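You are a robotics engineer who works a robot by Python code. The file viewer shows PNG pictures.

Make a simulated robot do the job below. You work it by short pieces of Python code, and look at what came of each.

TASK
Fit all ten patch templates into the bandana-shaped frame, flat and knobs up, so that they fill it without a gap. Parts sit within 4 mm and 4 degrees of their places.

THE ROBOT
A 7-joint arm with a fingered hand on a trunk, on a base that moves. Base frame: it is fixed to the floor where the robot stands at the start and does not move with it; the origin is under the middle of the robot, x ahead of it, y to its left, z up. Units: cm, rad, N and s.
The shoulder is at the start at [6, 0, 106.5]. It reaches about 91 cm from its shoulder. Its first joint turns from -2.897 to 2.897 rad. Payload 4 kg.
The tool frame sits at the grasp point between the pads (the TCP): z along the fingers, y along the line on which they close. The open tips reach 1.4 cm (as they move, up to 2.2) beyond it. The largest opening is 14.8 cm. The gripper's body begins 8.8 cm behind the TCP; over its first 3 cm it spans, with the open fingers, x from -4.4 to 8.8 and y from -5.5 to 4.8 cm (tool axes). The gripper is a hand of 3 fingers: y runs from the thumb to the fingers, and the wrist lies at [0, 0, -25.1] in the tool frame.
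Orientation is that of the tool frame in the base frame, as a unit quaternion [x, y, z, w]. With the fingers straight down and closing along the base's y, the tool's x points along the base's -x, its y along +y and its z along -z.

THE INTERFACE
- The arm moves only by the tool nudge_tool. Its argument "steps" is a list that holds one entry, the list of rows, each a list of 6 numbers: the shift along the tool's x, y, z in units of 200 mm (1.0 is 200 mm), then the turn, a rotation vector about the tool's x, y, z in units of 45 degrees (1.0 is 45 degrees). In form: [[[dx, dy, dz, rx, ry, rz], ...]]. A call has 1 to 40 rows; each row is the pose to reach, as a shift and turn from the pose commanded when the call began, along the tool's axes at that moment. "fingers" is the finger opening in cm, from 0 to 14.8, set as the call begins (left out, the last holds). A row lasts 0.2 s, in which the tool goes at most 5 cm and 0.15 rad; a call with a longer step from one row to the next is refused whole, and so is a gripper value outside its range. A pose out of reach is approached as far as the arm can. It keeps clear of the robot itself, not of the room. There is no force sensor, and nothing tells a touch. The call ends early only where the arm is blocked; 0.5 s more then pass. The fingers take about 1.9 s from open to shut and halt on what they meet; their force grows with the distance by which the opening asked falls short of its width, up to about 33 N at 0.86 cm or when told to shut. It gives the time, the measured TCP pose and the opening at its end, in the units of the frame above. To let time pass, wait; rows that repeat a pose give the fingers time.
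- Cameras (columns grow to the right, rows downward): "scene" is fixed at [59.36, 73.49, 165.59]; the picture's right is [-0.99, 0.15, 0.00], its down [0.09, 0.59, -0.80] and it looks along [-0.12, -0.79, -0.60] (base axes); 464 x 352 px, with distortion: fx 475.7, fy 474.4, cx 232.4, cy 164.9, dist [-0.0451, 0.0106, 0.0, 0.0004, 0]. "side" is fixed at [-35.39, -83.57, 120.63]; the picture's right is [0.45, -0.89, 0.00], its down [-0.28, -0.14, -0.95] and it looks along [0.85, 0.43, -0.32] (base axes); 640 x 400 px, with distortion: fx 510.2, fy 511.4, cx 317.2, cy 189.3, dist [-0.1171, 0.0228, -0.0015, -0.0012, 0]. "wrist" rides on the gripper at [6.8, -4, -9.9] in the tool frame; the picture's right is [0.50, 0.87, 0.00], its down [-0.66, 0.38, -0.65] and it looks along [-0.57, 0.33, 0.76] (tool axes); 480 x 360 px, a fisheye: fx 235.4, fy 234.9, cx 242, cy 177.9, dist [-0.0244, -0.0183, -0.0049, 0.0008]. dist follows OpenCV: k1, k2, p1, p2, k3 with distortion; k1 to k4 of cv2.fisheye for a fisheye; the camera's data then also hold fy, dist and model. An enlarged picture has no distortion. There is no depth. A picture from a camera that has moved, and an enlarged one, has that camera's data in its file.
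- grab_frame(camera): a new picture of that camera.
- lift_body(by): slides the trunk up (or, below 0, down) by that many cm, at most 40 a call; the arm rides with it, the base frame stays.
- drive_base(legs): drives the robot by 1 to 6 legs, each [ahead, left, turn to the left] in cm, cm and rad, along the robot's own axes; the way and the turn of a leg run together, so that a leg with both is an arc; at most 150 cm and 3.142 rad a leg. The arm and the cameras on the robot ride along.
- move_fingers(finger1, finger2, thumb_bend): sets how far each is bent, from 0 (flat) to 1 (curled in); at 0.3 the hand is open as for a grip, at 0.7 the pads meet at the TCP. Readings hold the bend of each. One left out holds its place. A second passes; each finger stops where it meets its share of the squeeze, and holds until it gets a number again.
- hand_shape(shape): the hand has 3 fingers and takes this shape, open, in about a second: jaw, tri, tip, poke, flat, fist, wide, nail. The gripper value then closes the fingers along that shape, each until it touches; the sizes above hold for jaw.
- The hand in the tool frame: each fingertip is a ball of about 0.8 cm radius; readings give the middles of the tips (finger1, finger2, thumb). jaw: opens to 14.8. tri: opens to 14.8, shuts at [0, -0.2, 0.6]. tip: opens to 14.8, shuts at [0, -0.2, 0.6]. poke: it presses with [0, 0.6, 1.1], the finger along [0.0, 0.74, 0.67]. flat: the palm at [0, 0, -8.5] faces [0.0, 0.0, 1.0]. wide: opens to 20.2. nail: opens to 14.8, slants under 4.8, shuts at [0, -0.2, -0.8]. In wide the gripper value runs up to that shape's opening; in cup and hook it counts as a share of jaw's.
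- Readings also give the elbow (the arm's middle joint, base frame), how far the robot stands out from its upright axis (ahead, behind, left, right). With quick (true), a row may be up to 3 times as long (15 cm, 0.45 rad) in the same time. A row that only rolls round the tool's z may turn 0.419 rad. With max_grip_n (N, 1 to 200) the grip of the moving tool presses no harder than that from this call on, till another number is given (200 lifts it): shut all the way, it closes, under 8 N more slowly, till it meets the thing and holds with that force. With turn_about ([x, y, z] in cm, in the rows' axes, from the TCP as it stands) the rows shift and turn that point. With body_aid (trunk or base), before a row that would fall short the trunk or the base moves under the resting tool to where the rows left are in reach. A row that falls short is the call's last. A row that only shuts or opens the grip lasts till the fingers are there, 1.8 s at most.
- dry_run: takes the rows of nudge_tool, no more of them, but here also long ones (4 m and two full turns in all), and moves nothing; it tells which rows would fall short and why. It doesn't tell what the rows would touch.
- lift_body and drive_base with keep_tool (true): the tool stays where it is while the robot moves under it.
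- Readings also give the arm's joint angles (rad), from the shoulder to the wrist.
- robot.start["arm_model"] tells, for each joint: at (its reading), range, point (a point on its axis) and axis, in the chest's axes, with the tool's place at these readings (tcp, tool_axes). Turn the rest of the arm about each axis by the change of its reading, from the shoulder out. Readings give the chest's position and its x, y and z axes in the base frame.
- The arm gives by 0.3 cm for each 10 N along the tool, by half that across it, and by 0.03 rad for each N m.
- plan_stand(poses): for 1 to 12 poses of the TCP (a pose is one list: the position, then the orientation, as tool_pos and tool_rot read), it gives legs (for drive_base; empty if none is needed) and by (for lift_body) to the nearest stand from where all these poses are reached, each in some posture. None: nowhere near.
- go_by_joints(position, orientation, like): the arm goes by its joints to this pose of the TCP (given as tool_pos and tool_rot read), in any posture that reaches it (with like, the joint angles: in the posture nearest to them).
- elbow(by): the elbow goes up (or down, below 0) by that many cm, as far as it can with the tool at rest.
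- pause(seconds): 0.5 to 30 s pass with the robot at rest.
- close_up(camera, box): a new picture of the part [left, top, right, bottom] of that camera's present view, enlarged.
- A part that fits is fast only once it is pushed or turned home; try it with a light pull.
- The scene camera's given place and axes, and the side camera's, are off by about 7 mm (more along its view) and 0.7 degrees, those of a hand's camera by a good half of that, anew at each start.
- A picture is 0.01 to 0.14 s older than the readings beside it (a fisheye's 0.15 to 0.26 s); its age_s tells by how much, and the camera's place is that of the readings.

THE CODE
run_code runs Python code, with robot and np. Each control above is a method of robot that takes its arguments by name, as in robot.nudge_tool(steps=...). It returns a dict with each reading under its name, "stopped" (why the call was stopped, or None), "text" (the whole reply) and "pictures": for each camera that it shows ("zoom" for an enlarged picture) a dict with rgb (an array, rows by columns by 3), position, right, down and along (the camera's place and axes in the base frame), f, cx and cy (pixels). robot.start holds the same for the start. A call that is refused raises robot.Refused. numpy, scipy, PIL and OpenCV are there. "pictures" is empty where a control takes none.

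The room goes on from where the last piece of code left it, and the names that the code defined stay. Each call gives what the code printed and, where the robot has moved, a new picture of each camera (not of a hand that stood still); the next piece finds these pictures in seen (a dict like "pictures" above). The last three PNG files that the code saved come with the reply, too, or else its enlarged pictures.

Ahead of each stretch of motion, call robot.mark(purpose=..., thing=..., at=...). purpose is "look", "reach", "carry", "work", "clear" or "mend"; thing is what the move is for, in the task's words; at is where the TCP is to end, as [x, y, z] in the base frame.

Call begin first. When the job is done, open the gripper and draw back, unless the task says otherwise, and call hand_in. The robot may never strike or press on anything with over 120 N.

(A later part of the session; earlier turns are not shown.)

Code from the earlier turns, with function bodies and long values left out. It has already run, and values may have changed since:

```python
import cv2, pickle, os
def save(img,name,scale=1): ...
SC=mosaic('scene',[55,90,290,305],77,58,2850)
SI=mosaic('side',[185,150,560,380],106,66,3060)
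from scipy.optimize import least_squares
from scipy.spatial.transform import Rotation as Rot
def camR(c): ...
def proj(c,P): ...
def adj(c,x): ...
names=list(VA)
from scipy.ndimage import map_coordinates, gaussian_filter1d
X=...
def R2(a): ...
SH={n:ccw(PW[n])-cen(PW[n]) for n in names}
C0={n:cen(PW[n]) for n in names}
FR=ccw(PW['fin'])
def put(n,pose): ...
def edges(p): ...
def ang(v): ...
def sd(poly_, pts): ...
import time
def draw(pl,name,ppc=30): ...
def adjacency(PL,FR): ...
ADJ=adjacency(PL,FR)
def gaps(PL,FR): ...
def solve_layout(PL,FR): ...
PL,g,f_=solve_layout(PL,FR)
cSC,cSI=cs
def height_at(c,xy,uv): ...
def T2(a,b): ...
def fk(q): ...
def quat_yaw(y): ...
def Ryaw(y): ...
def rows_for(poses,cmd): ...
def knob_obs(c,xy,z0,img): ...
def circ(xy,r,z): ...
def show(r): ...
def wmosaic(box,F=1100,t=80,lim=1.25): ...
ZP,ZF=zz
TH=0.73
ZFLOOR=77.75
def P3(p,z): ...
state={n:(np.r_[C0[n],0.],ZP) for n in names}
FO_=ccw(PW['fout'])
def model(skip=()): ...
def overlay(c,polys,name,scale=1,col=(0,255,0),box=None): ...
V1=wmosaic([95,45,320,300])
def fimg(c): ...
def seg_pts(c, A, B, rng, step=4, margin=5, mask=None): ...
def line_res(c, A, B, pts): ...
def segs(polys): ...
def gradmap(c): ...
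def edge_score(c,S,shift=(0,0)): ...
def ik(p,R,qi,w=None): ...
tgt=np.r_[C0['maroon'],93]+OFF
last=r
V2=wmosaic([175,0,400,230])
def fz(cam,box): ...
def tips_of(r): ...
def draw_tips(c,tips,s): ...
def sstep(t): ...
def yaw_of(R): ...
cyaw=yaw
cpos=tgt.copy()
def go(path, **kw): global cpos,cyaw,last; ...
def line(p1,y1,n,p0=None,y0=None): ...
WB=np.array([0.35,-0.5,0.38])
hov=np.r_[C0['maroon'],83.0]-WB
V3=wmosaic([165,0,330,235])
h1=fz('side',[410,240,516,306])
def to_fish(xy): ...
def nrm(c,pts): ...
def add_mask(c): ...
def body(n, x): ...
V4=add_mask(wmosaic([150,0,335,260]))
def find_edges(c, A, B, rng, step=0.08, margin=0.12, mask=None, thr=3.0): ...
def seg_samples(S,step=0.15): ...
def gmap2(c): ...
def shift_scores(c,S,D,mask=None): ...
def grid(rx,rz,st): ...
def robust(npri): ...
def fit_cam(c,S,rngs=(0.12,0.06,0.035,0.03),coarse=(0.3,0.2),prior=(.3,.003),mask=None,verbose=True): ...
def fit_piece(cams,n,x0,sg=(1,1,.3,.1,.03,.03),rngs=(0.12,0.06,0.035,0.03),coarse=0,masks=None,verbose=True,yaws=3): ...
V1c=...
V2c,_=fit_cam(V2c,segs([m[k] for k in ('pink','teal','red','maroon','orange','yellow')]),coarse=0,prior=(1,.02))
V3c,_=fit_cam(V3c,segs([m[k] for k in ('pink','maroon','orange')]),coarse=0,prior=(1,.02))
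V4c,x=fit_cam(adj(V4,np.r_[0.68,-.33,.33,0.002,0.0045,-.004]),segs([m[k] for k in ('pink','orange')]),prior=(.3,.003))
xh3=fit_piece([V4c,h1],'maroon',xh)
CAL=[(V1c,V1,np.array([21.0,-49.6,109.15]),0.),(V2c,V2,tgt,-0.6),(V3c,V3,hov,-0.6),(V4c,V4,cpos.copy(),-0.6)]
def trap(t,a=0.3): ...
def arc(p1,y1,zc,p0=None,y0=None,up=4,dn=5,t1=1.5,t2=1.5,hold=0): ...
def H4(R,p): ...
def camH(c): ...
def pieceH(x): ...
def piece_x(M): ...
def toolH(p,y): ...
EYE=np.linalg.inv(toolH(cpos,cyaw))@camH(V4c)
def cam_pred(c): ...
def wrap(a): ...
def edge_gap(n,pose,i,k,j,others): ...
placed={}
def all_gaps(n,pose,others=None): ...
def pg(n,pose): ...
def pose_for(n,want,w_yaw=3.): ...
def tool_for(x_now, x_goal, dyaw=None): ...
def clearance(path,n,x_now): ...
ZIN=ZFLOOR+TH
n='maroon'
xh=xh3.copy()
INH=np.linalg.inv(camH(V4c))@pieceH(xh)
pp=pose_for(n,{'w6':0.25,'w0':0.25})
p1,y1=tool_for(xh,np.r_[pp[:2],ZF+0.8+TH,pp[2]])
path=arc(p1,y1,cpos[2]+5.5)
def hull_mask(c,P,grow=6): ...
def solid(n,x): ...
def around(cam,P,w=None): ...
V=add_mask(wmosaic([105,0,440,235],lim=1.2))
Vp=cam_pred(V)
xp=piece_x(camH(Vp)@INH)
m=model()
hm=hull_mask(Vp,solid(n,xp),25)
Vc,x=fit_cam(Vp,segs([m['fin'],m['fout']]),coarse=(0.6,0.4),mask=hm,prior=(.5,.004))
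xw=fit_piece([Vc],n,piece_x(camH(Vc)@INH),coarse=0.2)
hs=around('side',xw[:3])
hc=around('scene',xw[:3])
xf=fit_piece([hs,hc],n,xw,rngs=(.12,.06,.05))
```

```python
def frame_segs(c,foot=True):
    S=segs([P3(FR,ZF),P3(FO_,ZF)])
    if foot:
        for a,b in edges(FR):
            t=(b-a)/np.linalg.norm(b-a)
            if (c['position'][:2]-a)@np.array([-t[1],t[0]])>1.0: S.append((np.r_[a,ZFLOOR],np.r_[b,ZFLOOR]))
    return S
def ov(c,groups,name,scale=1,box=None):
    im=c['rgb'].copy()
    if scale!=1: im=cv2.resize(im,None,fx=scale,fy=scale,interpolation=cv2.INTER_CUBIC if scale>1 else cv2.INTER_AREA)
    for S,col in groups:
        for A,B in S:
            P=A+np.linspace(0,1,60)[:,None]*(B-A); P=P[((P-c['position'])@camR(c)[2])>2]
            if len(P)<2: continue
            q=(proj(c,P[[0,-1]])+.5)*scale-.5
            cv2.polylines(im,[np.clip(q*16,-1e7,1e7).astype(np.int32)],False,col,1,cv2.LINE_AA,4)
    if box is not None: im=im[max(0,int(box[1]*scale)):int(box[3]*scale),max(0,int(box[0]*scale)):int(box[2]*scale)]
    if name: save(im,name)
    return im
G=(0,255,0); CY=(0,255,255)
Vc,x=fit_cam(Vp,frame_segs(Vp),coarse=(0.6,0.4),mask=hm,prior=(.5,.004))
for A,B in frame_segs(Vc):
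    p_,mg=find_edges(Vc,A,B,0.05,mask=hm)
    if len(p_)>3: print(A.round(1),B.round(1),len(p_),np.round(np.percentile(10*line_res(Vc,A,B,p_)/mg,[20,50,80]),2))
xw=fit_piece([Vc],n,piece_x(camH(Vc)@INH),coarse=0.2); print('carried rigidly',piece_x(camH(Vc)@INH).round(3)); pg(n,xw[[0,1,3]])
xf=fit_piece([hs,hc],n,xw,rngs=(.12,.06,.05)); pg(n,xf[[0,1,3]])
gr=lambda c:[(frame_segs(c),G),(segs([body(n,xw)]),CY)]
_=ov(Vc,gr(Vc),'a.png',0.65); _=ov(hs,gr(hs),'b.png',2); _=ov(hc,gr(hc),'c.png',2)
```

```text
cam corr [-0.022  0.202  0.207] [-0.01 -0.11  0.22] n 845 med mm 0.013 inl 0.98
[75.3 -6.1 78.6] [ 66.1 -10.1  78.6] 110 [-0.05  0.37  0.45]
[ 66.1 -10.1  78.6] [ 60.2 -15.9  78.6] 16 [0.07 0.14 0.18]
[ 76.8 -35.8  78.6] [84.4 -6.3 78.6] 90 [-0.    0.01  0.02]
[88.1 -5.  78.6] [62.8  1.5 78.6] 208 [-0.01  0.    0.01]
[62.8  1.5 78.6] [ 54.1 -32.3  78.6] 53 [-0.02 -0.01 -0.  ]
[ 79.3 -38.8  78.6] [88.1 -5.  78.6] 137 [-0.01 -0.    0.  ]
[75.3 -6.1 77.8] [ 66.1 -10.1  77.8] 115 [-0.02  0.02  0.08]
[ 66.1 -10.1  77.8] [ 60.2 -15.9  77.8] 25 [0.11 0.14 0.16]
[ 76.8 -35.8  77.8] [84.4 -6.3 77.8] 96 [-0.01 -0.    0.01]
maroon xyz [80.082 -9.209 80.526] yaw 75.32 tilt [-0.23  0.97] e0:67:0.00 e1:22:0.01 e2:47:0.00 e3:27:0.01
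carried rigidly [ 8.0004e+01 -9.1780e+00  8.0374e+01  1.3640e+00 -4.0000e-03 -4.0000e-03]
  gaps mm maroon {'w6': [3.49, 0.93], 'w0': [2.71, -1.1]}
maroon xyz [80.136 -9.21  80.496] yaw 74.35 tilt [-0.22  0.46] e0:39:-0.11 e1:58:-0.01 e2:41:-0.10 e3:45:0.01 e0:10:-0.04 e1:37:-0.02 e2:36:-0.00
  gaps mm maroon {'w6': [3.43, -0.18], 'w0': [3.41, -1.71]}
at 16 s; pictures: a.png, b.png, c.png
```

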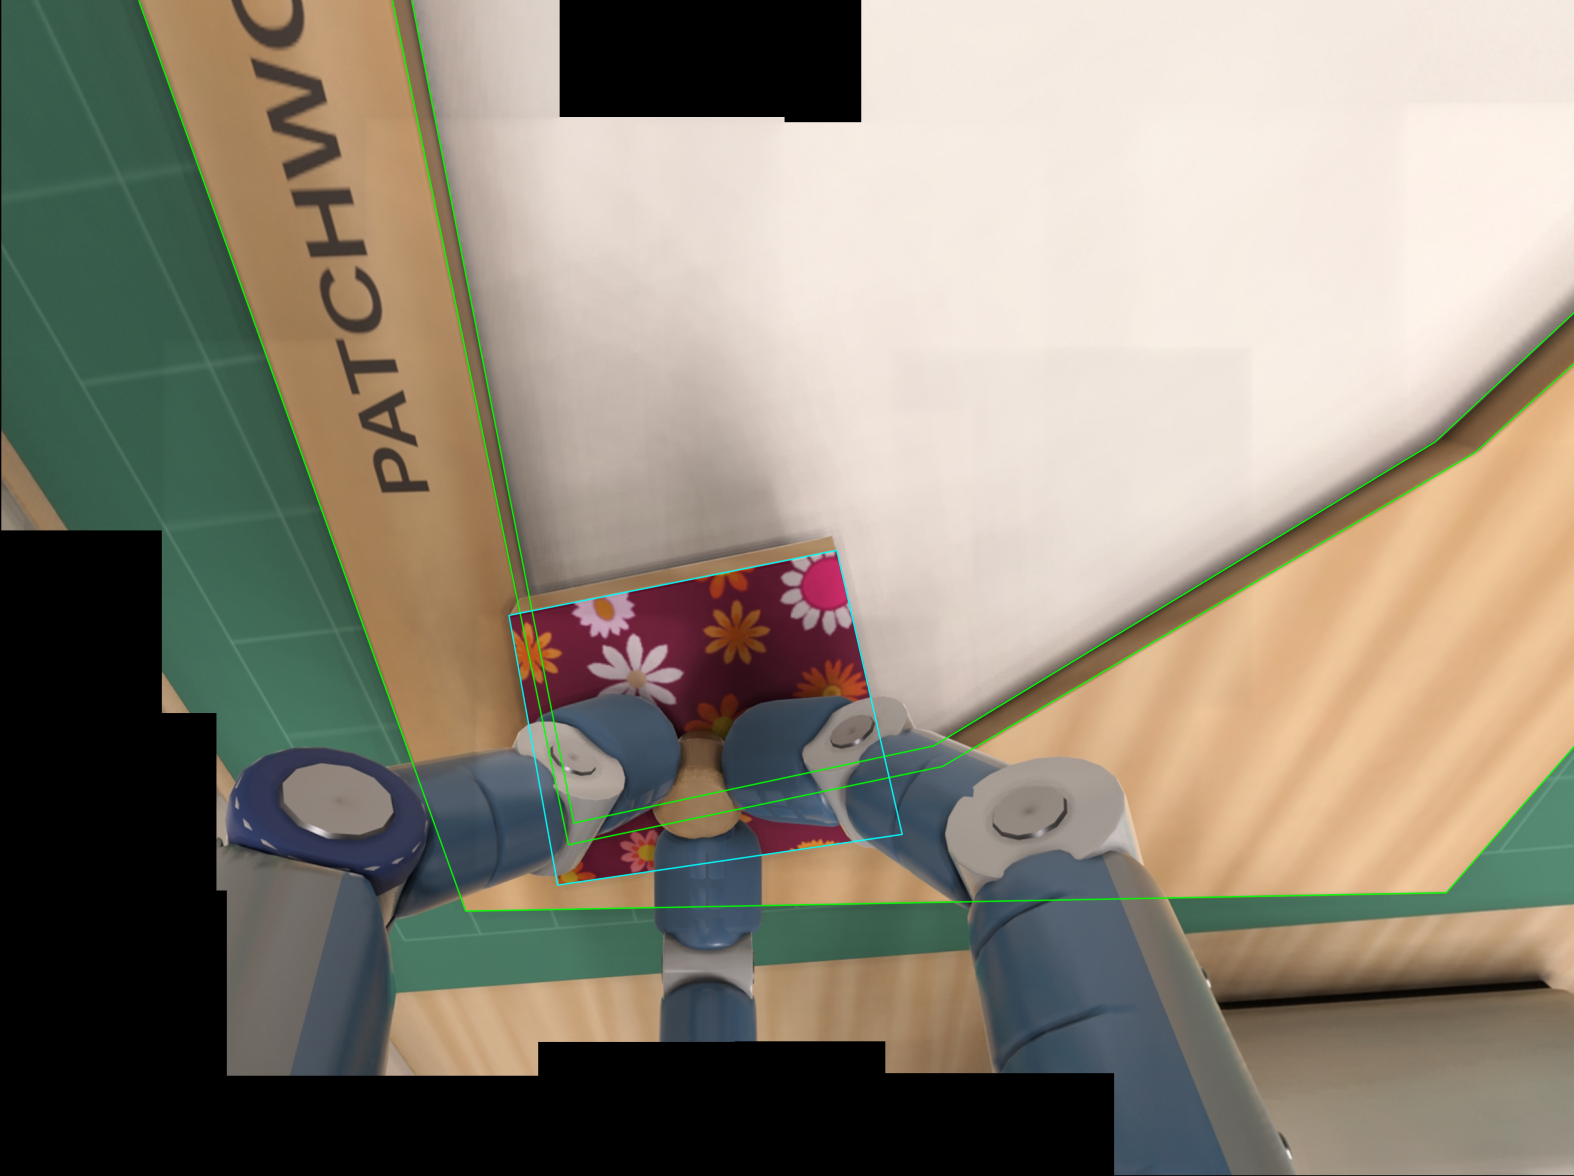

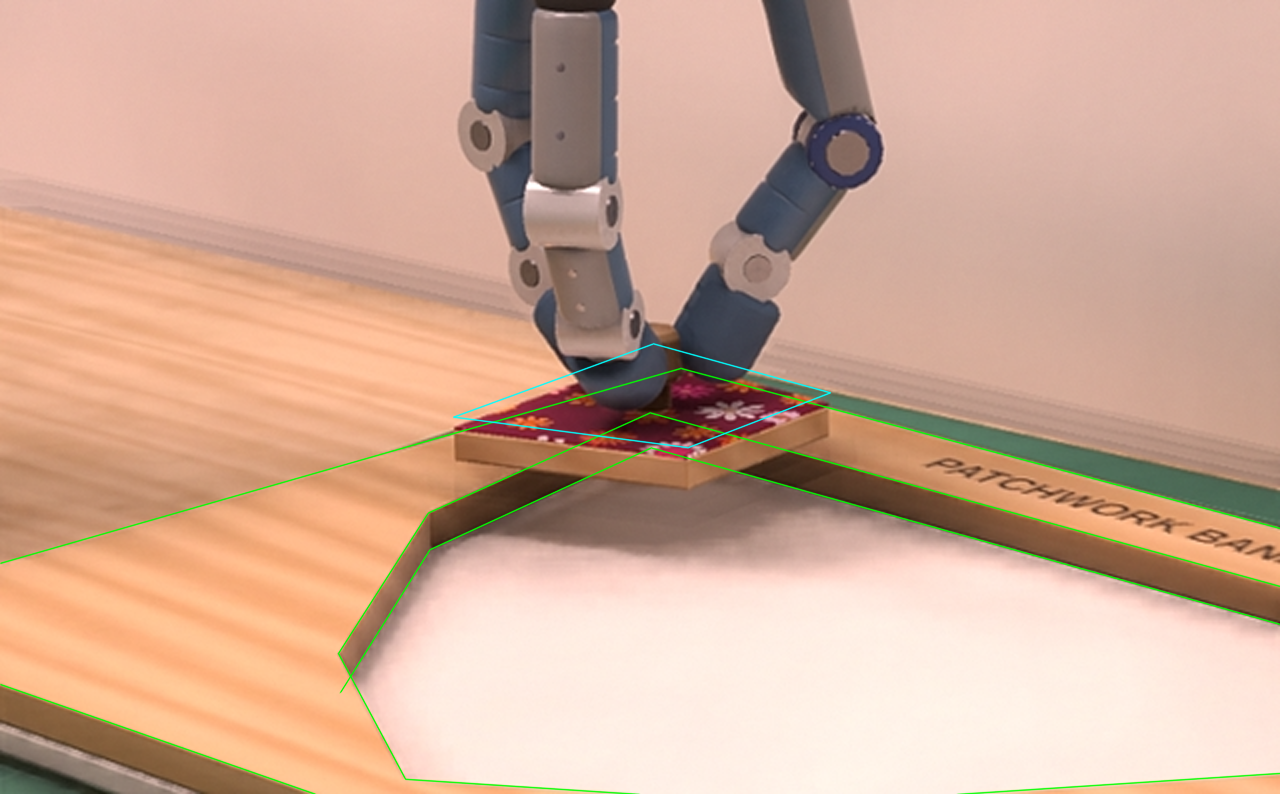

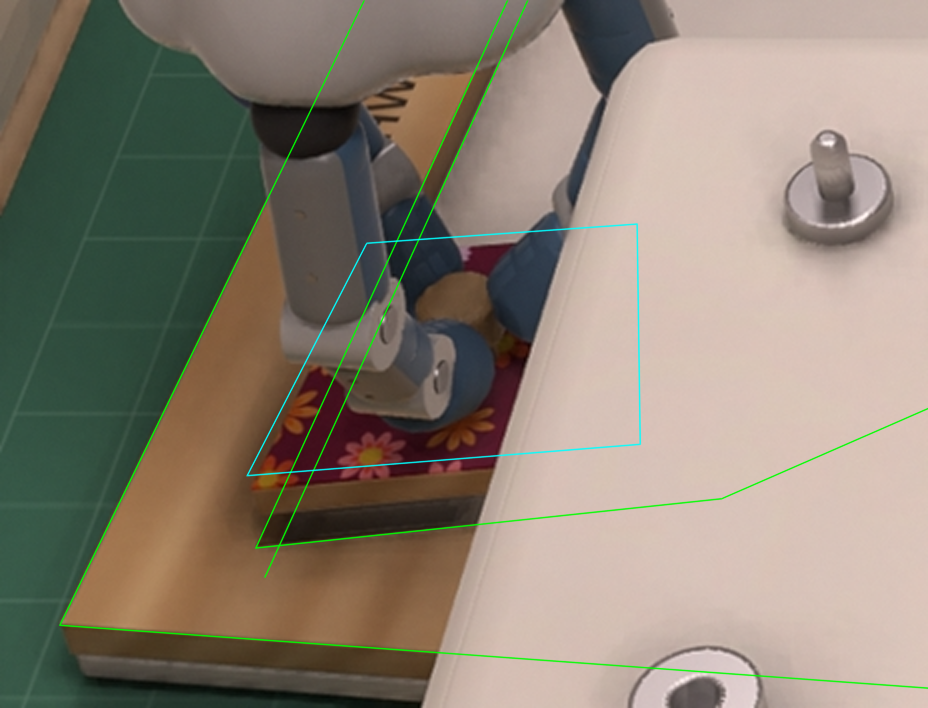

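```python
def settle():
    global last
    last=robot.pause(seconds=0.5); print('t',last['t'],'pos',last['tool_pos'],'err',(np.array(last['tool_pos'])-cpos).round(2),'w',last['width'],last['fingertips'])
settle()
V=add_mask(wmosaic([105,0,440,235],lim=1.2)); V['read']=last
Vp=cam_pred(V); xp=piece_x(camH(Vp)@INH)
hm=hull_mask(Vp,solid(n,xp),25)
Vc,x=fit_cam(Vp,frame_segs(Vp),coarse=(0.4,0.4),mask=hm,prior=(.5,.004))
print('vs reading',(Vc['position']-V['position']).round(3))
xw=fit_piece([Vc],n,piece_x(camH(Vc)@INH),coarse=0.2,yaws=5); print('carried rigidly',piece_x(camH(Vc)@INH).round(3)); pg(n,xw[[0,1,3]])
hs=around('side',xw[:3]); hc=around('scene',xw[:3])
xf=fit_piece([hs,hc],n,xw,rngs=(.12,.06,.05)); pg(n,xf[[0,1,3]])
_=ov(hs,gr(hs),'b.png',2); _=ov(hc,gr(hc),'c.png',2)
```

```text
t 16.9 pos [79.89, -8.54, 81.81] err [0.16 0.13 0.04] w 1.34 [[0.97, 0.59, 0.52], [-1.12, 0.57, 0.54], [0.03, -1.44, 0.51]]
cam corr [-0.041  0.207 -0.057] [-0.02 -0.15  0.21] n 833 med mm 0.012 inl 0.97
vs reading [ 0.029 -0.081  0.56 ]
maroon xyz [80.073 -9.208 80.263] yaw 75.31 tilt [-0.25  0.94] e0:67:0.00 e1:22:0.01 e2:47:0.00 e3:28:0.01
carried rigidly [ 7.9995e+01 -9.1770e+00  8.0111e+01  1.3640e+00 -4.0000e-03 -5.0000e-03]
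  gaps mm maroon {'w6': [3.58, 1.02], 'w0': [2.7, -1.11]}
maroon xyz [80.119 -9.152 80.208] yaw 76.17 tilt [-0.32  0.85] e0:66:0.16 e1:47:0.10 e2:78:0.04 e3:72:0.00 e0:21:0.30 e1:48:-0.06 e2:60:0.03
  gaps mm maroon {'w6': [2.88, 1.26], 'w0': [1.52, -1.15]}
at 17 s; pictures: scene, wrist, side, b.png, c.png
```

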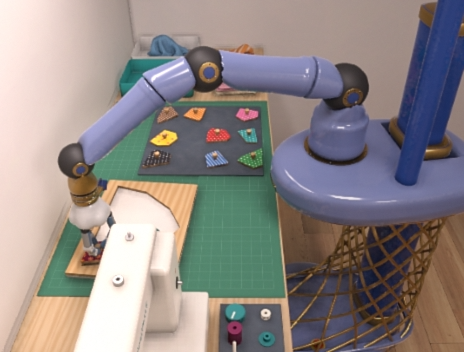

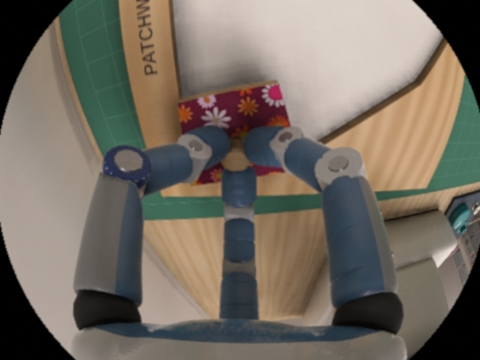

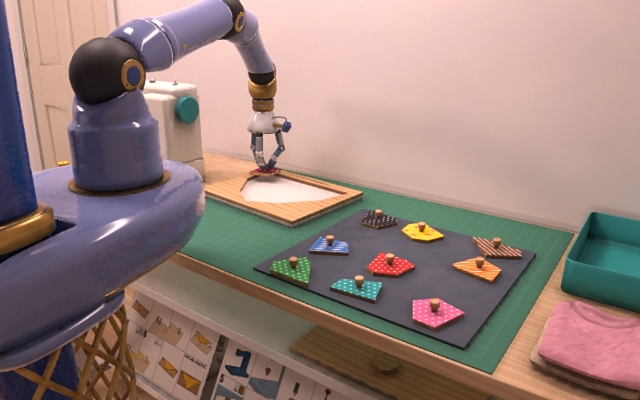

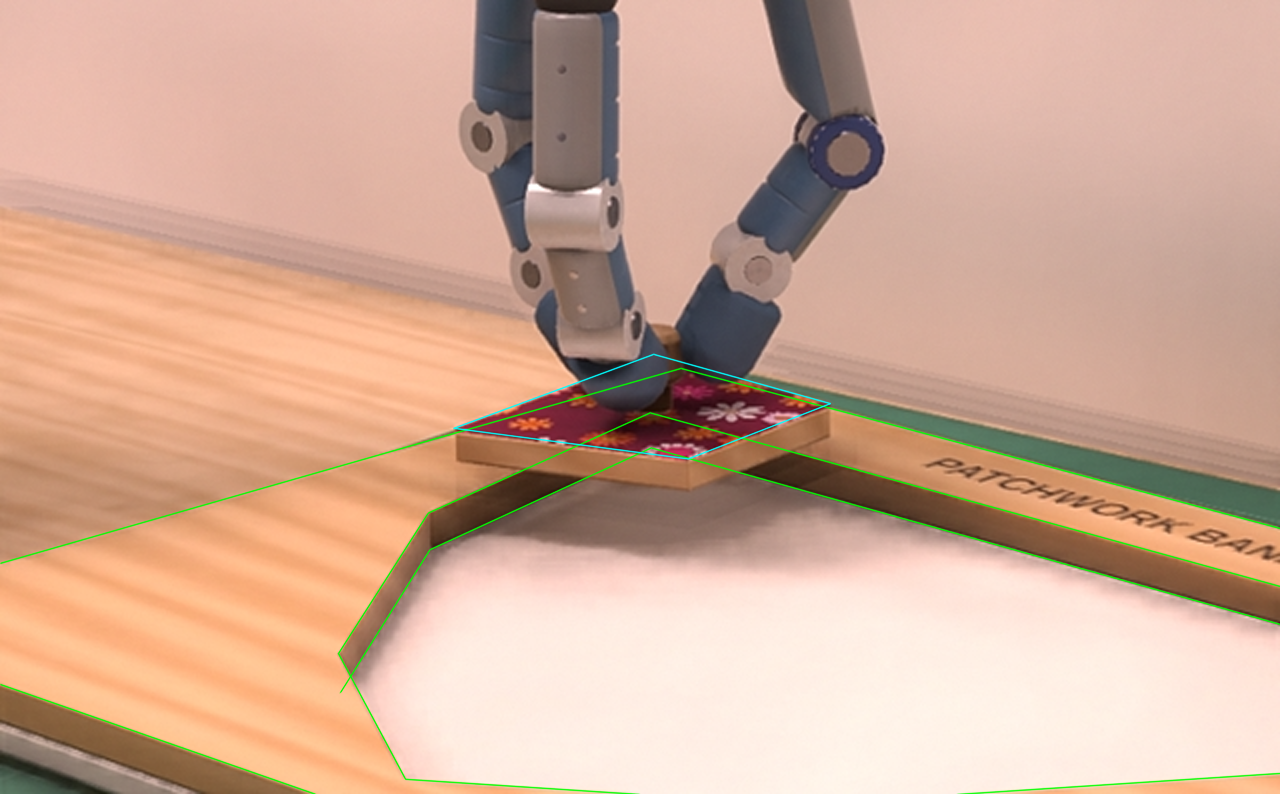

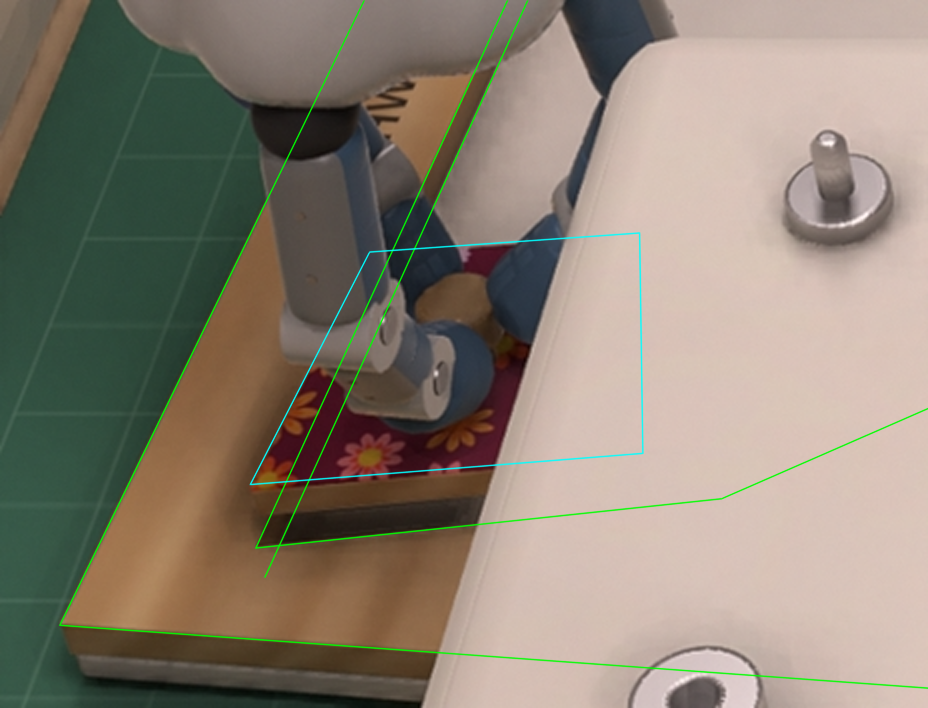

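```python
xn=xw.copy(); xn[2]=80.21; xn[:2]+=[0.01,0.03]
def insert_path(n,xn,pa,pb,zend=0.0,nrow=(2,3,2)):
    # line up over pa while sinking, go down, slide to pb
    zmid=min(xn[2],max(ZF+TH+0.3,xn[2]-0.5))
    A,ya=tool_for(xn,np.r_[pa[:2],zmid,pa[2]]); B,yb=tool_for(xn,np.r_[pa[:2],ZIN+0.12,pa[2]]); C,yc=tool_for(xn,np.r_[pb[:2],ZIN+zend,pb[2]])
    path=[]
    for k in range(1,nrow[0]+1):
        s=sstep(k/nrow[0]); p=cpos+s*(A-cpos); p[2]=cpos[2]+(k/nrow[0])**1.5*(A[2]-cpos[2]); path.append((p,cyaw+s*(ya-cyaw)))
    for k in range(1,nrow[1]+1): path.append((A+(k/nrow[1])**0.9*(B-A),ya))
    for k in range(1,nrow[2]+1): s=k/nrow[2]; path.append((B+s*(C-B),yb+s*(yc-yb)))
    return path
pa=pose_for(n,{'w6':0.2,'w0':0.2}); pb=pose_for(n,{'w6':-0.03,'w0':-0.03}); pg(n,pa); pg(n,pb)
INH=np.linalg.inv(camH(Vc))@pieceH(xn); EYE_=EYE; EYE=np.linalg.inv(toolH(cpos,cyaw))@camH(Vc)
CAL.append((Vc,V,cpos.copy(),cyaw))
r=go(insert_path(n,xn,pa,pb)); settle()
V=add_mask(wmosaic([105,0,440,235],lim=1.2)); V['read']=last
Vp=cam_pred(V); xp=piece_x(camH(Vp)@INH)
hm=hull_mask(Vp,solid(n,xp),10)
Vc,x=fit_cam(Vp,frame_segs(Vp),coarse=(0.15,0.15),mask=hm,prior=(.5,.004))
xw=fit_piece([Vc],n,piece_x(camH(Vc)@INH),coarse=0.12,yaws=2); print('carried rigidly',piece_x(camH(Vc)@INH).round(3)); pg(n,xw[[0,1,3]])
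hs=around('side',xw[:3]); hc=around('scene',xw[:3])
save(Vc['rgb'][650:1450,600:1650],'a.png',1.4); _=ov(hs,gr(hs),'b.png',2); _=ov(hc,gr(hc),'c.png',2)
```

```text
gaps mm maroon {'w6': [1.85, 2.15], 'w0': [2.15, 1.85]}
  gaps mm maroon {'w6': [-0.45, -0.15], 'w0': [-0.15, -0.45]}
t 18.7 rows 7 pos [79.94, -8.72, 79.96] err [-0.1  -0.11 -0.08] rot err deg [ 0.    0.   -0.24] w 1.35 q [-0.049, 1.258, 0.309, 0.918, -0.351, 1.007, -2.042] trunk [-56.0, 3.0] 
t 19.2 pos [79.94, -8.7, 79.96] err [-0.1  -0.09 -0.08] w 1.35 [[0.97, 0.59, 0.52], [-1.1, 0.65, 0.55], [0.03, -1.44, 0.51]]
cam corr [-0.099 -0.093  0.037] [-0.04  0.04 -0.28] n 742 med mm 0.014 inl 0.94
maroon xyz [80.312 -9.27  78.62 ] yaw 77.51 tilt [-0.36  0.04] e0:67:0.01 e1:21:0.00 e2:48:0.00 e3:27:0.01
carried rigidly [ 8.0318e+01 -9.2260e+00  7.8511e+01  1.3550e+00 -6.0000e-03  1.7000e-02]
  gaps mm maroon {'w6': [0.09, -0.05], 'w0': [1.7, 0.85]}
at 19 s; pictures: scene, wrist, side, a.png, b.png, c.png
```

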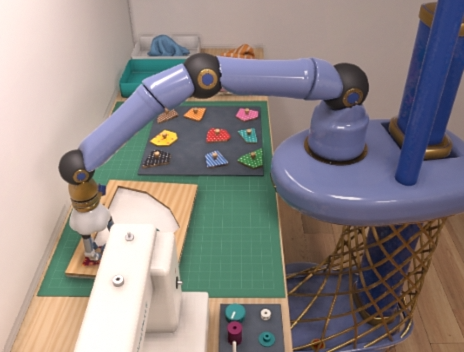

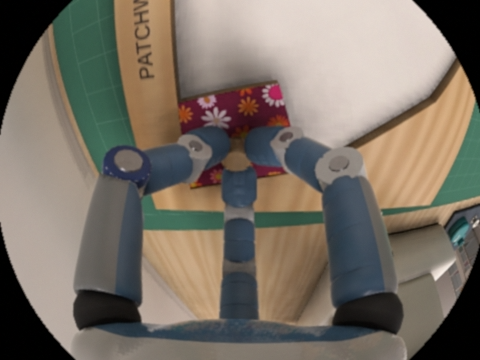

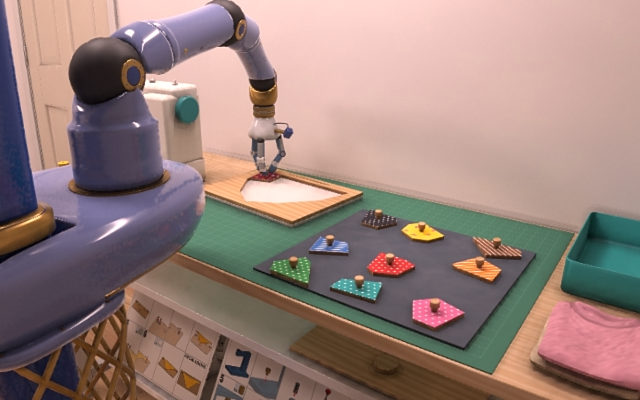

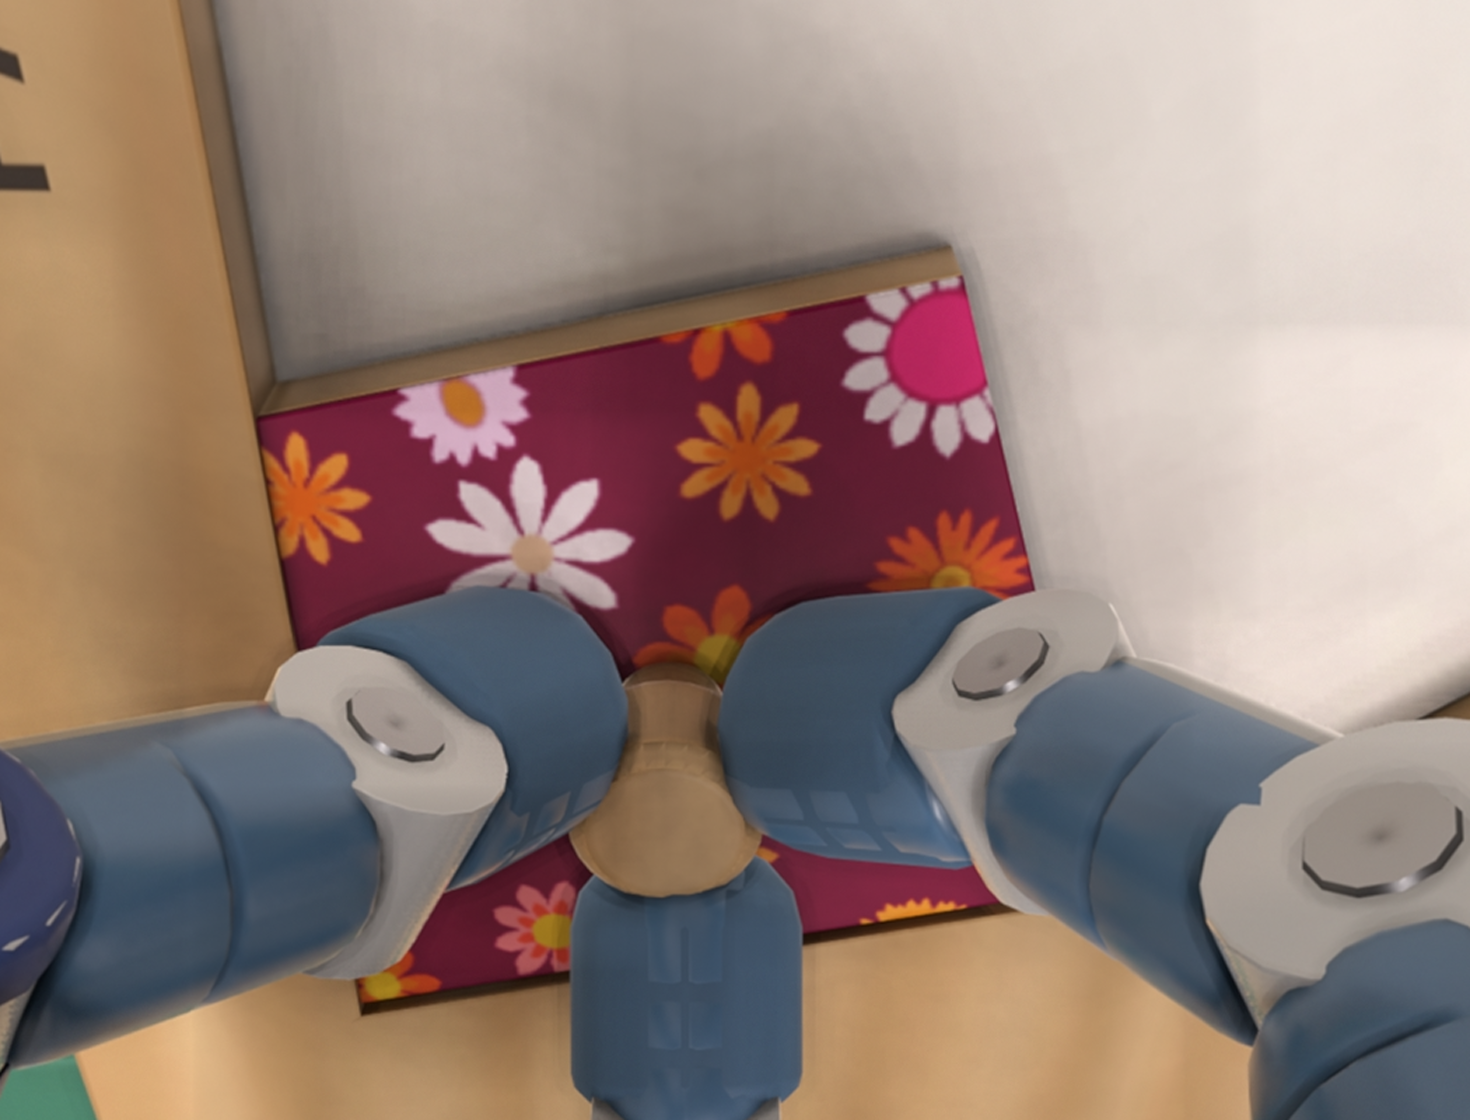

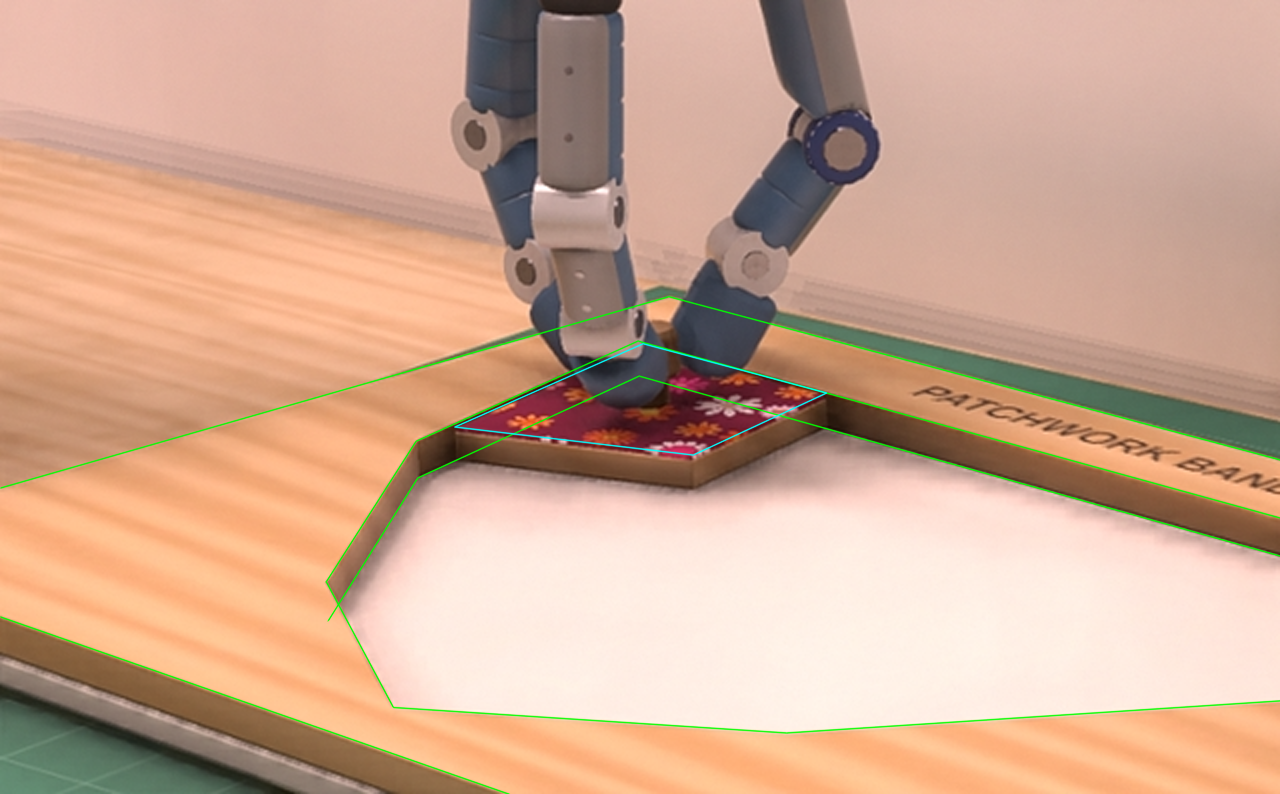

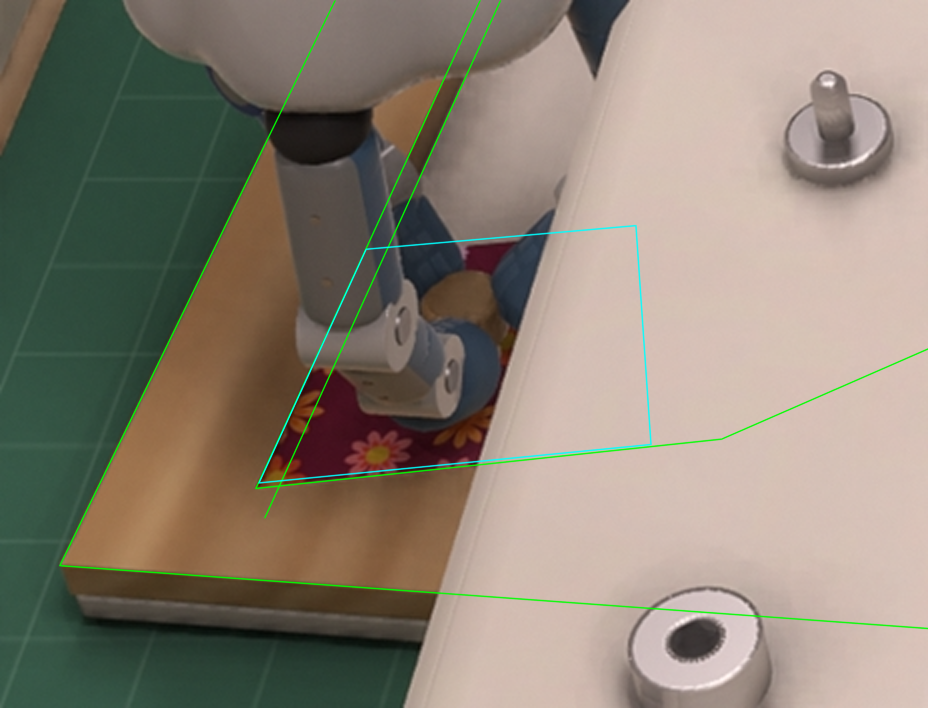

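```python
from scipy.sparse import lil_matrix
VH=CAL[-1][0]; VI=Vc
# a view: camera, key of its pose (or None), list of (object, pose key), occluder mask
POSE={('src',k):np.r_[C0[k],ZP,0,0,0] for k in names}
POSE['maroon_h']=np.r_[80.08,-9.19,80.21,np.radians([75.4,-.25,.9])]; POSE['maroon_i']=np.r_[80.32,-9.22,78.55,np.radians([77.5,-.3,0])]
def src(l): return [(k,('src',k)) for k in l]
mk=np.zeros(SC['rgb'].shape[:2],np.uint8); cv2.fillPoly(mk,[np.array([(345,803),(620,803),(645,845),(735,850),(780,1225),(940,1215),(940,1307),(185,1307),(330,825)])],1)
def knob_mask(c,xs):
    mk=np.zeros(c['rgb'].shape[:2],bool)
    for x in xs: mk|=hull_mask(c,np.r_[circ(x[:2],0.85,x[2]+0.7),circ(x[:2],0.85,x[2]+2.0)],3)
    return mk
allsrc=[POSE['src',k] for k in names]
def polymask(c,P,s=1):
    m_=np.zeros(c['rgb'].shape[:2],np.uint8); cv2.fillPoly(m_,[(np.array(P)/s).astype(np.int32)],1); return m_>0
VIEWS=[dict(c=cSC,obj=src(names)+[('frame',None)],mask=(mk>0)|knob_mask(cSC,allsrc),fixed='SC'),
 dict(c=cSI,obj=src(names)+[('frame',None)],mask=knob_mask(cSI,allsrc),fixed='SI'),
 dict(c=V1c,obj=src(['pink','teal','red','green','blue','yellow','black'])+[('frame',None)],mask=polymask(V1c,[(880,1135),(1035,1135),(1050,1600),(860,1600)])|knob_mask(V1c,allsrc)),
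 dict(c=V2c,obj=src(['pink','teal','red','maroon','orange','yellow','brown']),mask=polymask(V2c,[(905,740),(940,640),(1050,605),(1210,680),(1250,1380),(900,1380),(975,1100)],.8)|knob_mask(V2c,allsrc)),
 dict(c=V3c,obj=src(['pink','maroon','orange']),mask=polymask(V3c,[(580,660),(900,660),(900,900),(580,850)],.8)|polymask(V3c,[(365,955),(520,955),(520,1170),(365,1170)],.8)),
 dict(c=V4c,obj=src(['pink','orange']),mask=None),
 dict(c=VH,obj=[('frame',None)],mask=hull_mask(VH,solid('maroon',POSE['maroon_h']),20)),
 dict(c=VI,obj=[('frame',None)],mask=None,nofoot=True)]
GEO=dict(SH={k:SH[k].copy() for k in names},FR=FR.copy(),FO=FO_.copy(),z=np.array([ZF,ZFLOOR]))
def gather(v,rng=0.06):
    c=v['c']; out=[]
    for o,pk in v['obj']:
        if o=='frame':
            for kind,P,z in (('FR',FR,ZF),('FO',FO_,ZF),('FT',FR,ZFLOOR)):
                for i,(a,b) in enumerate(edges(P)):
                    t=(b-a)/np.linalg.norm(b-a)
                    if kind=='FT' and (v.get('nofoot') or (c['position'][:2]-a)@np.array([-t[1],t[0]])<1.0): continue
                    p_,mg=find_edges(c,np.r_[a,z],np.r_[b,z],rng,step=0.15,margin=0.4,mask=v['mask'])
                    if len(p_)>4: out.append((kind,None,i,p_,mg))
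        else:
            for i,(A,B) in enumerate(segs([body(o,POSE[pk])])):
                p_,mg=find_edges(c,A,B,rng,step=0.1,mask=v['mask'])
                if len(p_)>2: out.append((o,pk,i,p_,mg))
    return out
def robust_line(c,A,B,p_,mg):
    # reduce the points of one edge to two points on their robust line, with weights
    r=line_res(c,A,B,p_); a,b=proj(c,np.array([p for p in (A,B)])) if False else (p_[0],p_[-1])
    t=(b-a)/np.linalg.norm(b-a); s=(p_-a)@t; nn=np.array([-t[1],t[0]]); d=(p_-a)@nn
    best=None; rs=np.random.RandomState(0)
    for _ in range(60):
        i,j=rs.choice(len(s),2,replace=False)
        if abs(s[i]-s[j])<0.2*np.ptp(s): continue
        e=d-(d[i]+(d[j]-d[i])*(s-s[i])/(s[j]-s[i])); sc=np.exp(-(e/0.4)**2).sum()
        if best is None or sc>best[0]: best=(sc,e)
    if best is None: return None
    k=np.abs(best[1])<0.7
    if k.sum()<3 or k.mean()<0.35: return None
    co=np.polyfit(s[k],d[k],1); sm,sdv=s[k].mean(),s[k].std(); ss=np.array([sm-sdv,sm+sdv])
    pts=a+ss[:,None]*t+np.polyval(co,ss)[:,None]*nn; m2=np.interp(ss,s,mg)
    return pts,m2,np.hypot(0.25/m2*max(1,np.sqrt(12/k.sum())),0.003)
def run_ba(VIEWS,free_poses=(),verbose=True):
    global SH,FR,FO_,ZF,ZFLOOR
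    OB=[]
    for vi,v in enumerate(VIEWS):
        for o,pk,i,p_,mg in gather(v):
            rl=robust_line(v['c'],np.zeros(3),np.ones(3),p_,mg)
            if rl: OB.append((vi,o,pk,i,*rl))
    idx={}; x0=[]; sg=[]
    def reg(k,val,s):
        val=np.ravel(val); idx[k]=slice(len(x0),len(x0)+len(val)); x0.extend(val); sg.extend(np.broadcast_to(s,val.shape))
    for vi,v in enumerate(VIEWS):
        ck=v.get('fixed',vi)
        if ('c',ck) not in idx: reg(('c',ck),np.zeros(6),[.05]*3+[.001]*3 if 'fixed' in v else [.3]*3+[.005]*3)
    for k in names: reg(('s',k),SH[k],0.08)
    reg('FR',FR,.08); reg('FO',FO_,.08); reg('z',[ZF,ZFLOOR],.1); reg('fw',[0.],0.003); reg('fs',[0.,0.],0.002)
    for k,s in dict(free_poses).items(): reg(('p',k),POSE[k],s)
    x0=np.array(x0); sg=np.array(sg)
    def cam(x,vi):
        v=VIEWS[vi]; c=adj(v['c'],x[idx['c',v.get('fixed',vi)]])
        c['f']=c['f']*(1+FSC*(x[idx['fs']][int(v['fixed']=='SI')] if 'fixed' in v else x[idx['fw']][0])); return c
    def f(x):
        C=[cam(x,vi) for vi in range(len(VIEWS))]; Rs=[camR(c) for c in C]; r=[(x-x0)/sg]; B={}
        for vi,o,pk,i,pts,mg,s in OB:
            if (o,pk) not in B:
                if pk is None: B[o,pk]=P3(x[idx['FO' if o=='FO' else 'FR']].reshape(-1,2),x[idx['z']][int(o=='FT')])
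                else:
                    M=pieceH(x[idx['p',pk]] if ('p',pk) in idx else POSE[pk]); B[o,pk]=P3(x[idx['s',o]].reshape(-1,2),0)@M[:3,:3].T+M[:3,3]
            P=B[o,pk]; c=C[vi]; a=P[i]-c['position']; b=P[(i+1)%len(P)]-c['position']
            nn=Rs[vi]@np.array([a[1]*b[2]-a[2]*b[1],a[2]*b[0]-a[0]*b[2],a[0]*b[1]-a[1]*b[0]]); nn=nn/np.hypot(nn[0],nn[1])
            r.append(((pts[:,0]-c['cx'])*nn[0]+(pts[:,1]-c['cy'])*nn[1]+c['f']*nn[2])/mg/s)
        return np.concatenate(r)
    s_=least_squares(f,x0,loss=robust(len(x0)),x_scale=sg,max_nfev=30); x=s_.x
    rr=s_.fun[len(x0):].reshape(-1,2)
    if verbose:
        print('edges',len(OB),'median',np.median(abs(rr)).round(2),'z',x[idx['z']].round(3),'f',x[idx['fw']].round(4),x[idx['fs']].round(4))
        for o,e in zip(OB,rr):
            if abs(e).max()>3: print('  out',o[:4],(10*e*o[6]).round(2),'mm')
        for k in idx:
            if k[0]=='c': print(k,x[idx[k]][:3].round(3),np.degrees(x[idx[k]][3:]).round(3))
        print('FR',((x[idx['FR']].reshape(-1,2)-FR)*10).round(2).tolist()); print('FO',((x[idx['FO']].reshape(-1,2)-FO_)*10).round(2).tolist())
        for k in names: print(k,((x[idx['s',k]].reshape(-1,2)-SH[k])*10).round(2).tolist())
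    return x,idx,[cam(x,vi) for vi in range(len(VIEWS))]
FSC=1
t0=time.time(); xb,idx,CB=run_ba(VIEWS); print(time.time()-t0)
```

```text
edges 250 median 0.29 z [78.633 77.744] f [0.0013] [ 0.0001 -0.0005]
  out (0, 'brown', ('src', 'brown'), 4) [-0.18 -0.65] mm
  out (0, 'maroon', ('src', 'maroon'), 3) [0.56 0.53] mm
  out (0, 'green', ('src', 'green'), 1) [-0.67 -0.7 ] mm
  out (1, 'black', ('src', 'black'), 0) [0.27 0.44] mm
  out (1, 'black', ('src', 'black'), 1) [0.36 0.27] mm
  out (1, 'black', ('src', 'black'), 4) [-0.26 -0.33] mm
  out (2, 'red', ('src', 'red'), 2) [0.3  0.27] mm
  out (2, 'green', ('src', 'green'), 1) [-0.03 -0.9 ] mm
  out (6, 'FR', None, 1) [0.38 0.33] mm
('c', 'SC') [ 0.039  0.001 -0.023] [-0.007  0.023 -0.002]
('c', 'SI') [ 0.015 -0.01   0.003] [0.001 0.004 0.011]
('c', 2) [-0.066 -0.034  0.032] [ 0.014 -0.033  0.005]
('c', 3) [-0.028 -0.038  0.007] [ 0.062 -0.016  0.029]
('c', 4) [-0.013 -0.012  0.015] [ 0.015  0.01  -0.009]
('c', 5) [-0.017 -0.006  0.01 ] [-0.015 -0.009 -0.005]
('c', 6) [ 0.015 -0.    -0.003] [0.025 0.041 0.021]
('c', 7) [ 0.01  -0.053 -0.037] [ 0.21  -0.016  0.035]
FR [[-0.1, -0.16], [0.12, 0.29], [-0.52, -0.11], [0.01, 0.11], [0.03, -0.16], [0.04, 0.05], [0.12, -0.04]]
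FO [[-0.08, 0.07], [0.05, 0.1], [0.03, 0.06], [-0.01, 0.12]]
black [[0.51, 0.41], [0.15, 0.75], [-0.35, -0.25], [0.02, 0.2], [0.25, 0.23]]
yellow [[-0.12, -0.02], [-0.06, 0.02], [0.06, 0.12], [0.03, 0.02], [-0.07, -0.02], [-0.01, 0.14]]
brown [[0.16, -0.11], [0.13, -0.03], [0.09, -0.16], [0.15, 0.2], [-0.24, 0.83]]
orange [[0.0, -0.19], [0.07, -0.04], [-0.04, -0.09], [-0.14, -0.09], [-0.17, -0.03], [0.17, -0.3]]
red [[-0.4, -0.01], [0.14, -1.05], [-0.06, -0.07], [-0.03, -0.01], [0.07, 0.22], [-0.06, -0.05]]
maroon [[0.25, 0.06], [0.07, -0.09], [-0.11, -0.1], [-0.05, -0.15]]
pink [[-0.01, -0.08], [0.01, -0.04], [-0.05, -0.09], [-0.03, -0.08], [-0.15, -0.18]]
teal [[-0.02, -0.06], [-0.04, -0.07], [0.29, -0.09], [-0.27, 0.38], [-0.2, -0.03]]
blue [[-0.12, 0.04], [-0.11, -0.07], [-0.0, 0.06], [-0.13, 0.06]]
green [[-0.02, 0.03], [-0.21, -0.03], [-0.24, 0.05], [0.02, -0.03], [-0.07, -0.05], [-0.05, -0.05]]
29.112547874450684
at 19 s; pictures: none, as the robot has not moved
```

```python
def gather(v,rng=0.06):
    c=v['c']; out=[]
    def narrow(A,B,h,sgn):
        # side wall seen, but too narrow to tell its two edges apart
        t=(B-A)[:2]/np.linalg.norm((B-A)[:2]); d=c['position']-(A+B)/2; o=sgn*(d[:2]@np.array([t[1],-t[0]]))
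        if o<-0.05*np.linalg.norm(d): return False
        wpx=h*max(o,0)/np.hypot(o,d[2])*c['f']/np.linalg.norm(d)
        return wpx<5
    for o,pk in v['obj']:
        if o=='frame':
            for kind,P,z in (('FR',FR,ZF),('FO',FO_,ZF),('FT',FR,ZFLOOR)):
                for i,(a,b) in enumerate(edges(P)):
                    t=(b-a)/np.linalg.norm(b-a)
                    if kind=='FT' and (v.get('nofoot') or (c['position'][:2]-a)@np.array([-t[1],t[0]])<1.0): continue
                    if narrow(np.r_[a,z],np.r_[b,z],0.88,1 if kind=='FO' else -1): continue
                    p_,mg=find_edges(c,np.r_[a,z],np.r_[b,z],rng,step=0.15,margin=0.4,mask=v['mask'])
                    if len(p_)>4: out.append((kind,None,i,p_,mg))
        else:
            for i,(A,B) in enumerate(segs([body(o,POSE[pk])])):
                if narrow(A,B,TH,1): continue
                p_,mg=find_edges(c,A,B,rng,step=0.1,mask=v['mask'])
                if len(p_)>2: out.append((o,pk,i,p_,mg))
    return out
def take_ba(xb,idx,CB):
    global FR,FO_,ZF,ZFLOOR,X,cSC,cSI,PL
    FR=xb[idx['FR']].reshape(-1,2).copy(); FO_=xb[idx['FO']].reshape(-1,2).copy(); ZF,ZFLOOR=xb[idx['z']]
    for k in names: SH[k]=xb[idx['s',k]].reshape(-1,2).copy()
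    for k in idx:
        if k[0]=='p': POSE[k[1]]=xb[idx[k]].copy()
    for v,c in zip(VIEWS,CB): v['c']=c
    cSC,cSI=CB[0],CB[1]
    for j,(c,c0) in enumerate(((cSC,SC),(cSI,SI))):
        X[6*j:6*j+6]=np.r_[c['position']-c0['position'],Rot.from_matrix(camR(c).T@camR(c0)).as_rotvec()]
FSC=0
xb,idx,CB=run_ba(VIEWS,verbose=False); take_ba(xb,idx,CB)
PL,g,f_=solve_layout(PL,FR); print('layout',g,f_.std())
for a,gg in zip(ADJ,gaps(PL,FR)): print(a[0],a[2],(10*gg).round(2),end='; ')
VI=VIEWS[7]['c']; print()
xw=fit_piece([VI],n,xw); pg(n,xw[[0,1,3]])
hs=around('side',xw[:3]); hc=around('scene',xw[:3])
for c in (hs,hc):
    for i,(A,B) in enumerate(segs([body(n,xw)])):
        for dz in (0,TH):
            A2,B2=A-[0,0,dz],B-[0,0,dz]; p_,mg=find_edges(c,A2,B2,0.2)
            if len(p_)>4: print('side' if c is hs else 'scene',i,dz,len(p_),np.round(np.percentile(10*line_res(c,A2,B2,p_)/mg,[20,50,80]),2))
_=ov(hs,[(frame_segs(hs),G),(segs([body(n,xw),body(n,xw)-[0,0,TH]]),CY)],'b.png',6,box=(200,150,440,260))
```

```text
layout [0.10627675 0.02565302] 0.016712550082676855
black yellow [-0.28  0.31]; black pink [ 0.37 -0.04]; black red [0.18 0.05]; black brown [-0.45  0.36]; black green [ 0.38 -0.44]; yellow pink [0.3  0.39]; yellow black [ 0.3  -0.28]; yellow green [0.35 0.51]; yellow blue [0.22 0.35]; yellow fr [0.9  1.04]; yellow teal [0.33 0.35]; brown red [0.47 0.59]; brown fr [0.75 0.68]; brown fr [1.11 1.01]; brown fr [1.2  1.29]; brown black [ 0.4  -0.45]; orange fr [1.01 1.01]; orange fr [1.13 1.1 ]; orange red [0.43 0.35]; orange pink [0.11 0.28]; orange maroon [0.44 0.35]; red black [0.05 0.17]; red pink [0.37 0.51]; red orange [0.35 0.43]; red fr [1.05 1.05]; red fr [1.22 1.15]; red brown [0.59 0.47]; maroon teal [0.33 0.41]; maroon fr [1.17 1.24]; maroon fr [1.32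 1.13]; maroon orange [0.35 0.44]; pink black [-0.04  0.37]; pink yellow [0.39 0.3 ]; pink teal [0.39 0.28]; pink orange [0.28 0.12]; pink red [0.51 0.37]; teal fr [1.19 1.15]; teal maroon [0.41 0.33]; teal pink [0.28 0.39]; teal yellow [0.35 0.33]; blue fr [0.84 0.94]; blue yellow [0.35 0.22]; blue green [0.03 0.12]; blue fr [1.06 1.01]; green yellow [0.51 0.34]; green black [-0.43  0.38]; green fr [1.31 1.03]; green fr [0.87 0.91]; green blue [0.12 0.03]; 
maroon xyz [80.317 -9.283 78.594] yaw 77.75 tilt [0.24 0.19] e0:67:0.01 e1:22:0.00 e2:47:0.00 e3:28:-0.00
  gaps mm maroon {'w6': [-0.16, -0.08], 'w0': [1.53, 1.35]}
side 0 0 67 [-1.42 -0.34  0.38]
side 0 0.73 67 [0.51 0.55 0.6 ]
side 1 0 57 [-0.2   0.51  0.64]
side 1 0.73 63 [-0.79  0.34  1.26]
side 2 0 88 [-0.24  0.86  0.94]
side 2 0.73 61 [-0.84  0.62  1.32]
side 3 0 74 [-0.39  0.83  1.01]
side 3 0.73 74 [0.96 1.09 1.12]
scene 0 0 35 [-0.65 -0.59  1.08]
scene 0 0.73 30 [-1.33 -0.92  0.09]
scene 1 0 46 [0.01 0.16 0.24]
scene 1 0.73 44 [-1.06 -0.63  0.46]
scene 2 0 54 [-0.7   0.84  0.9 ]
scene 2 0.73 20 [-1.12 -0.96  0.91]
at 19 s; pictures: b.png
```

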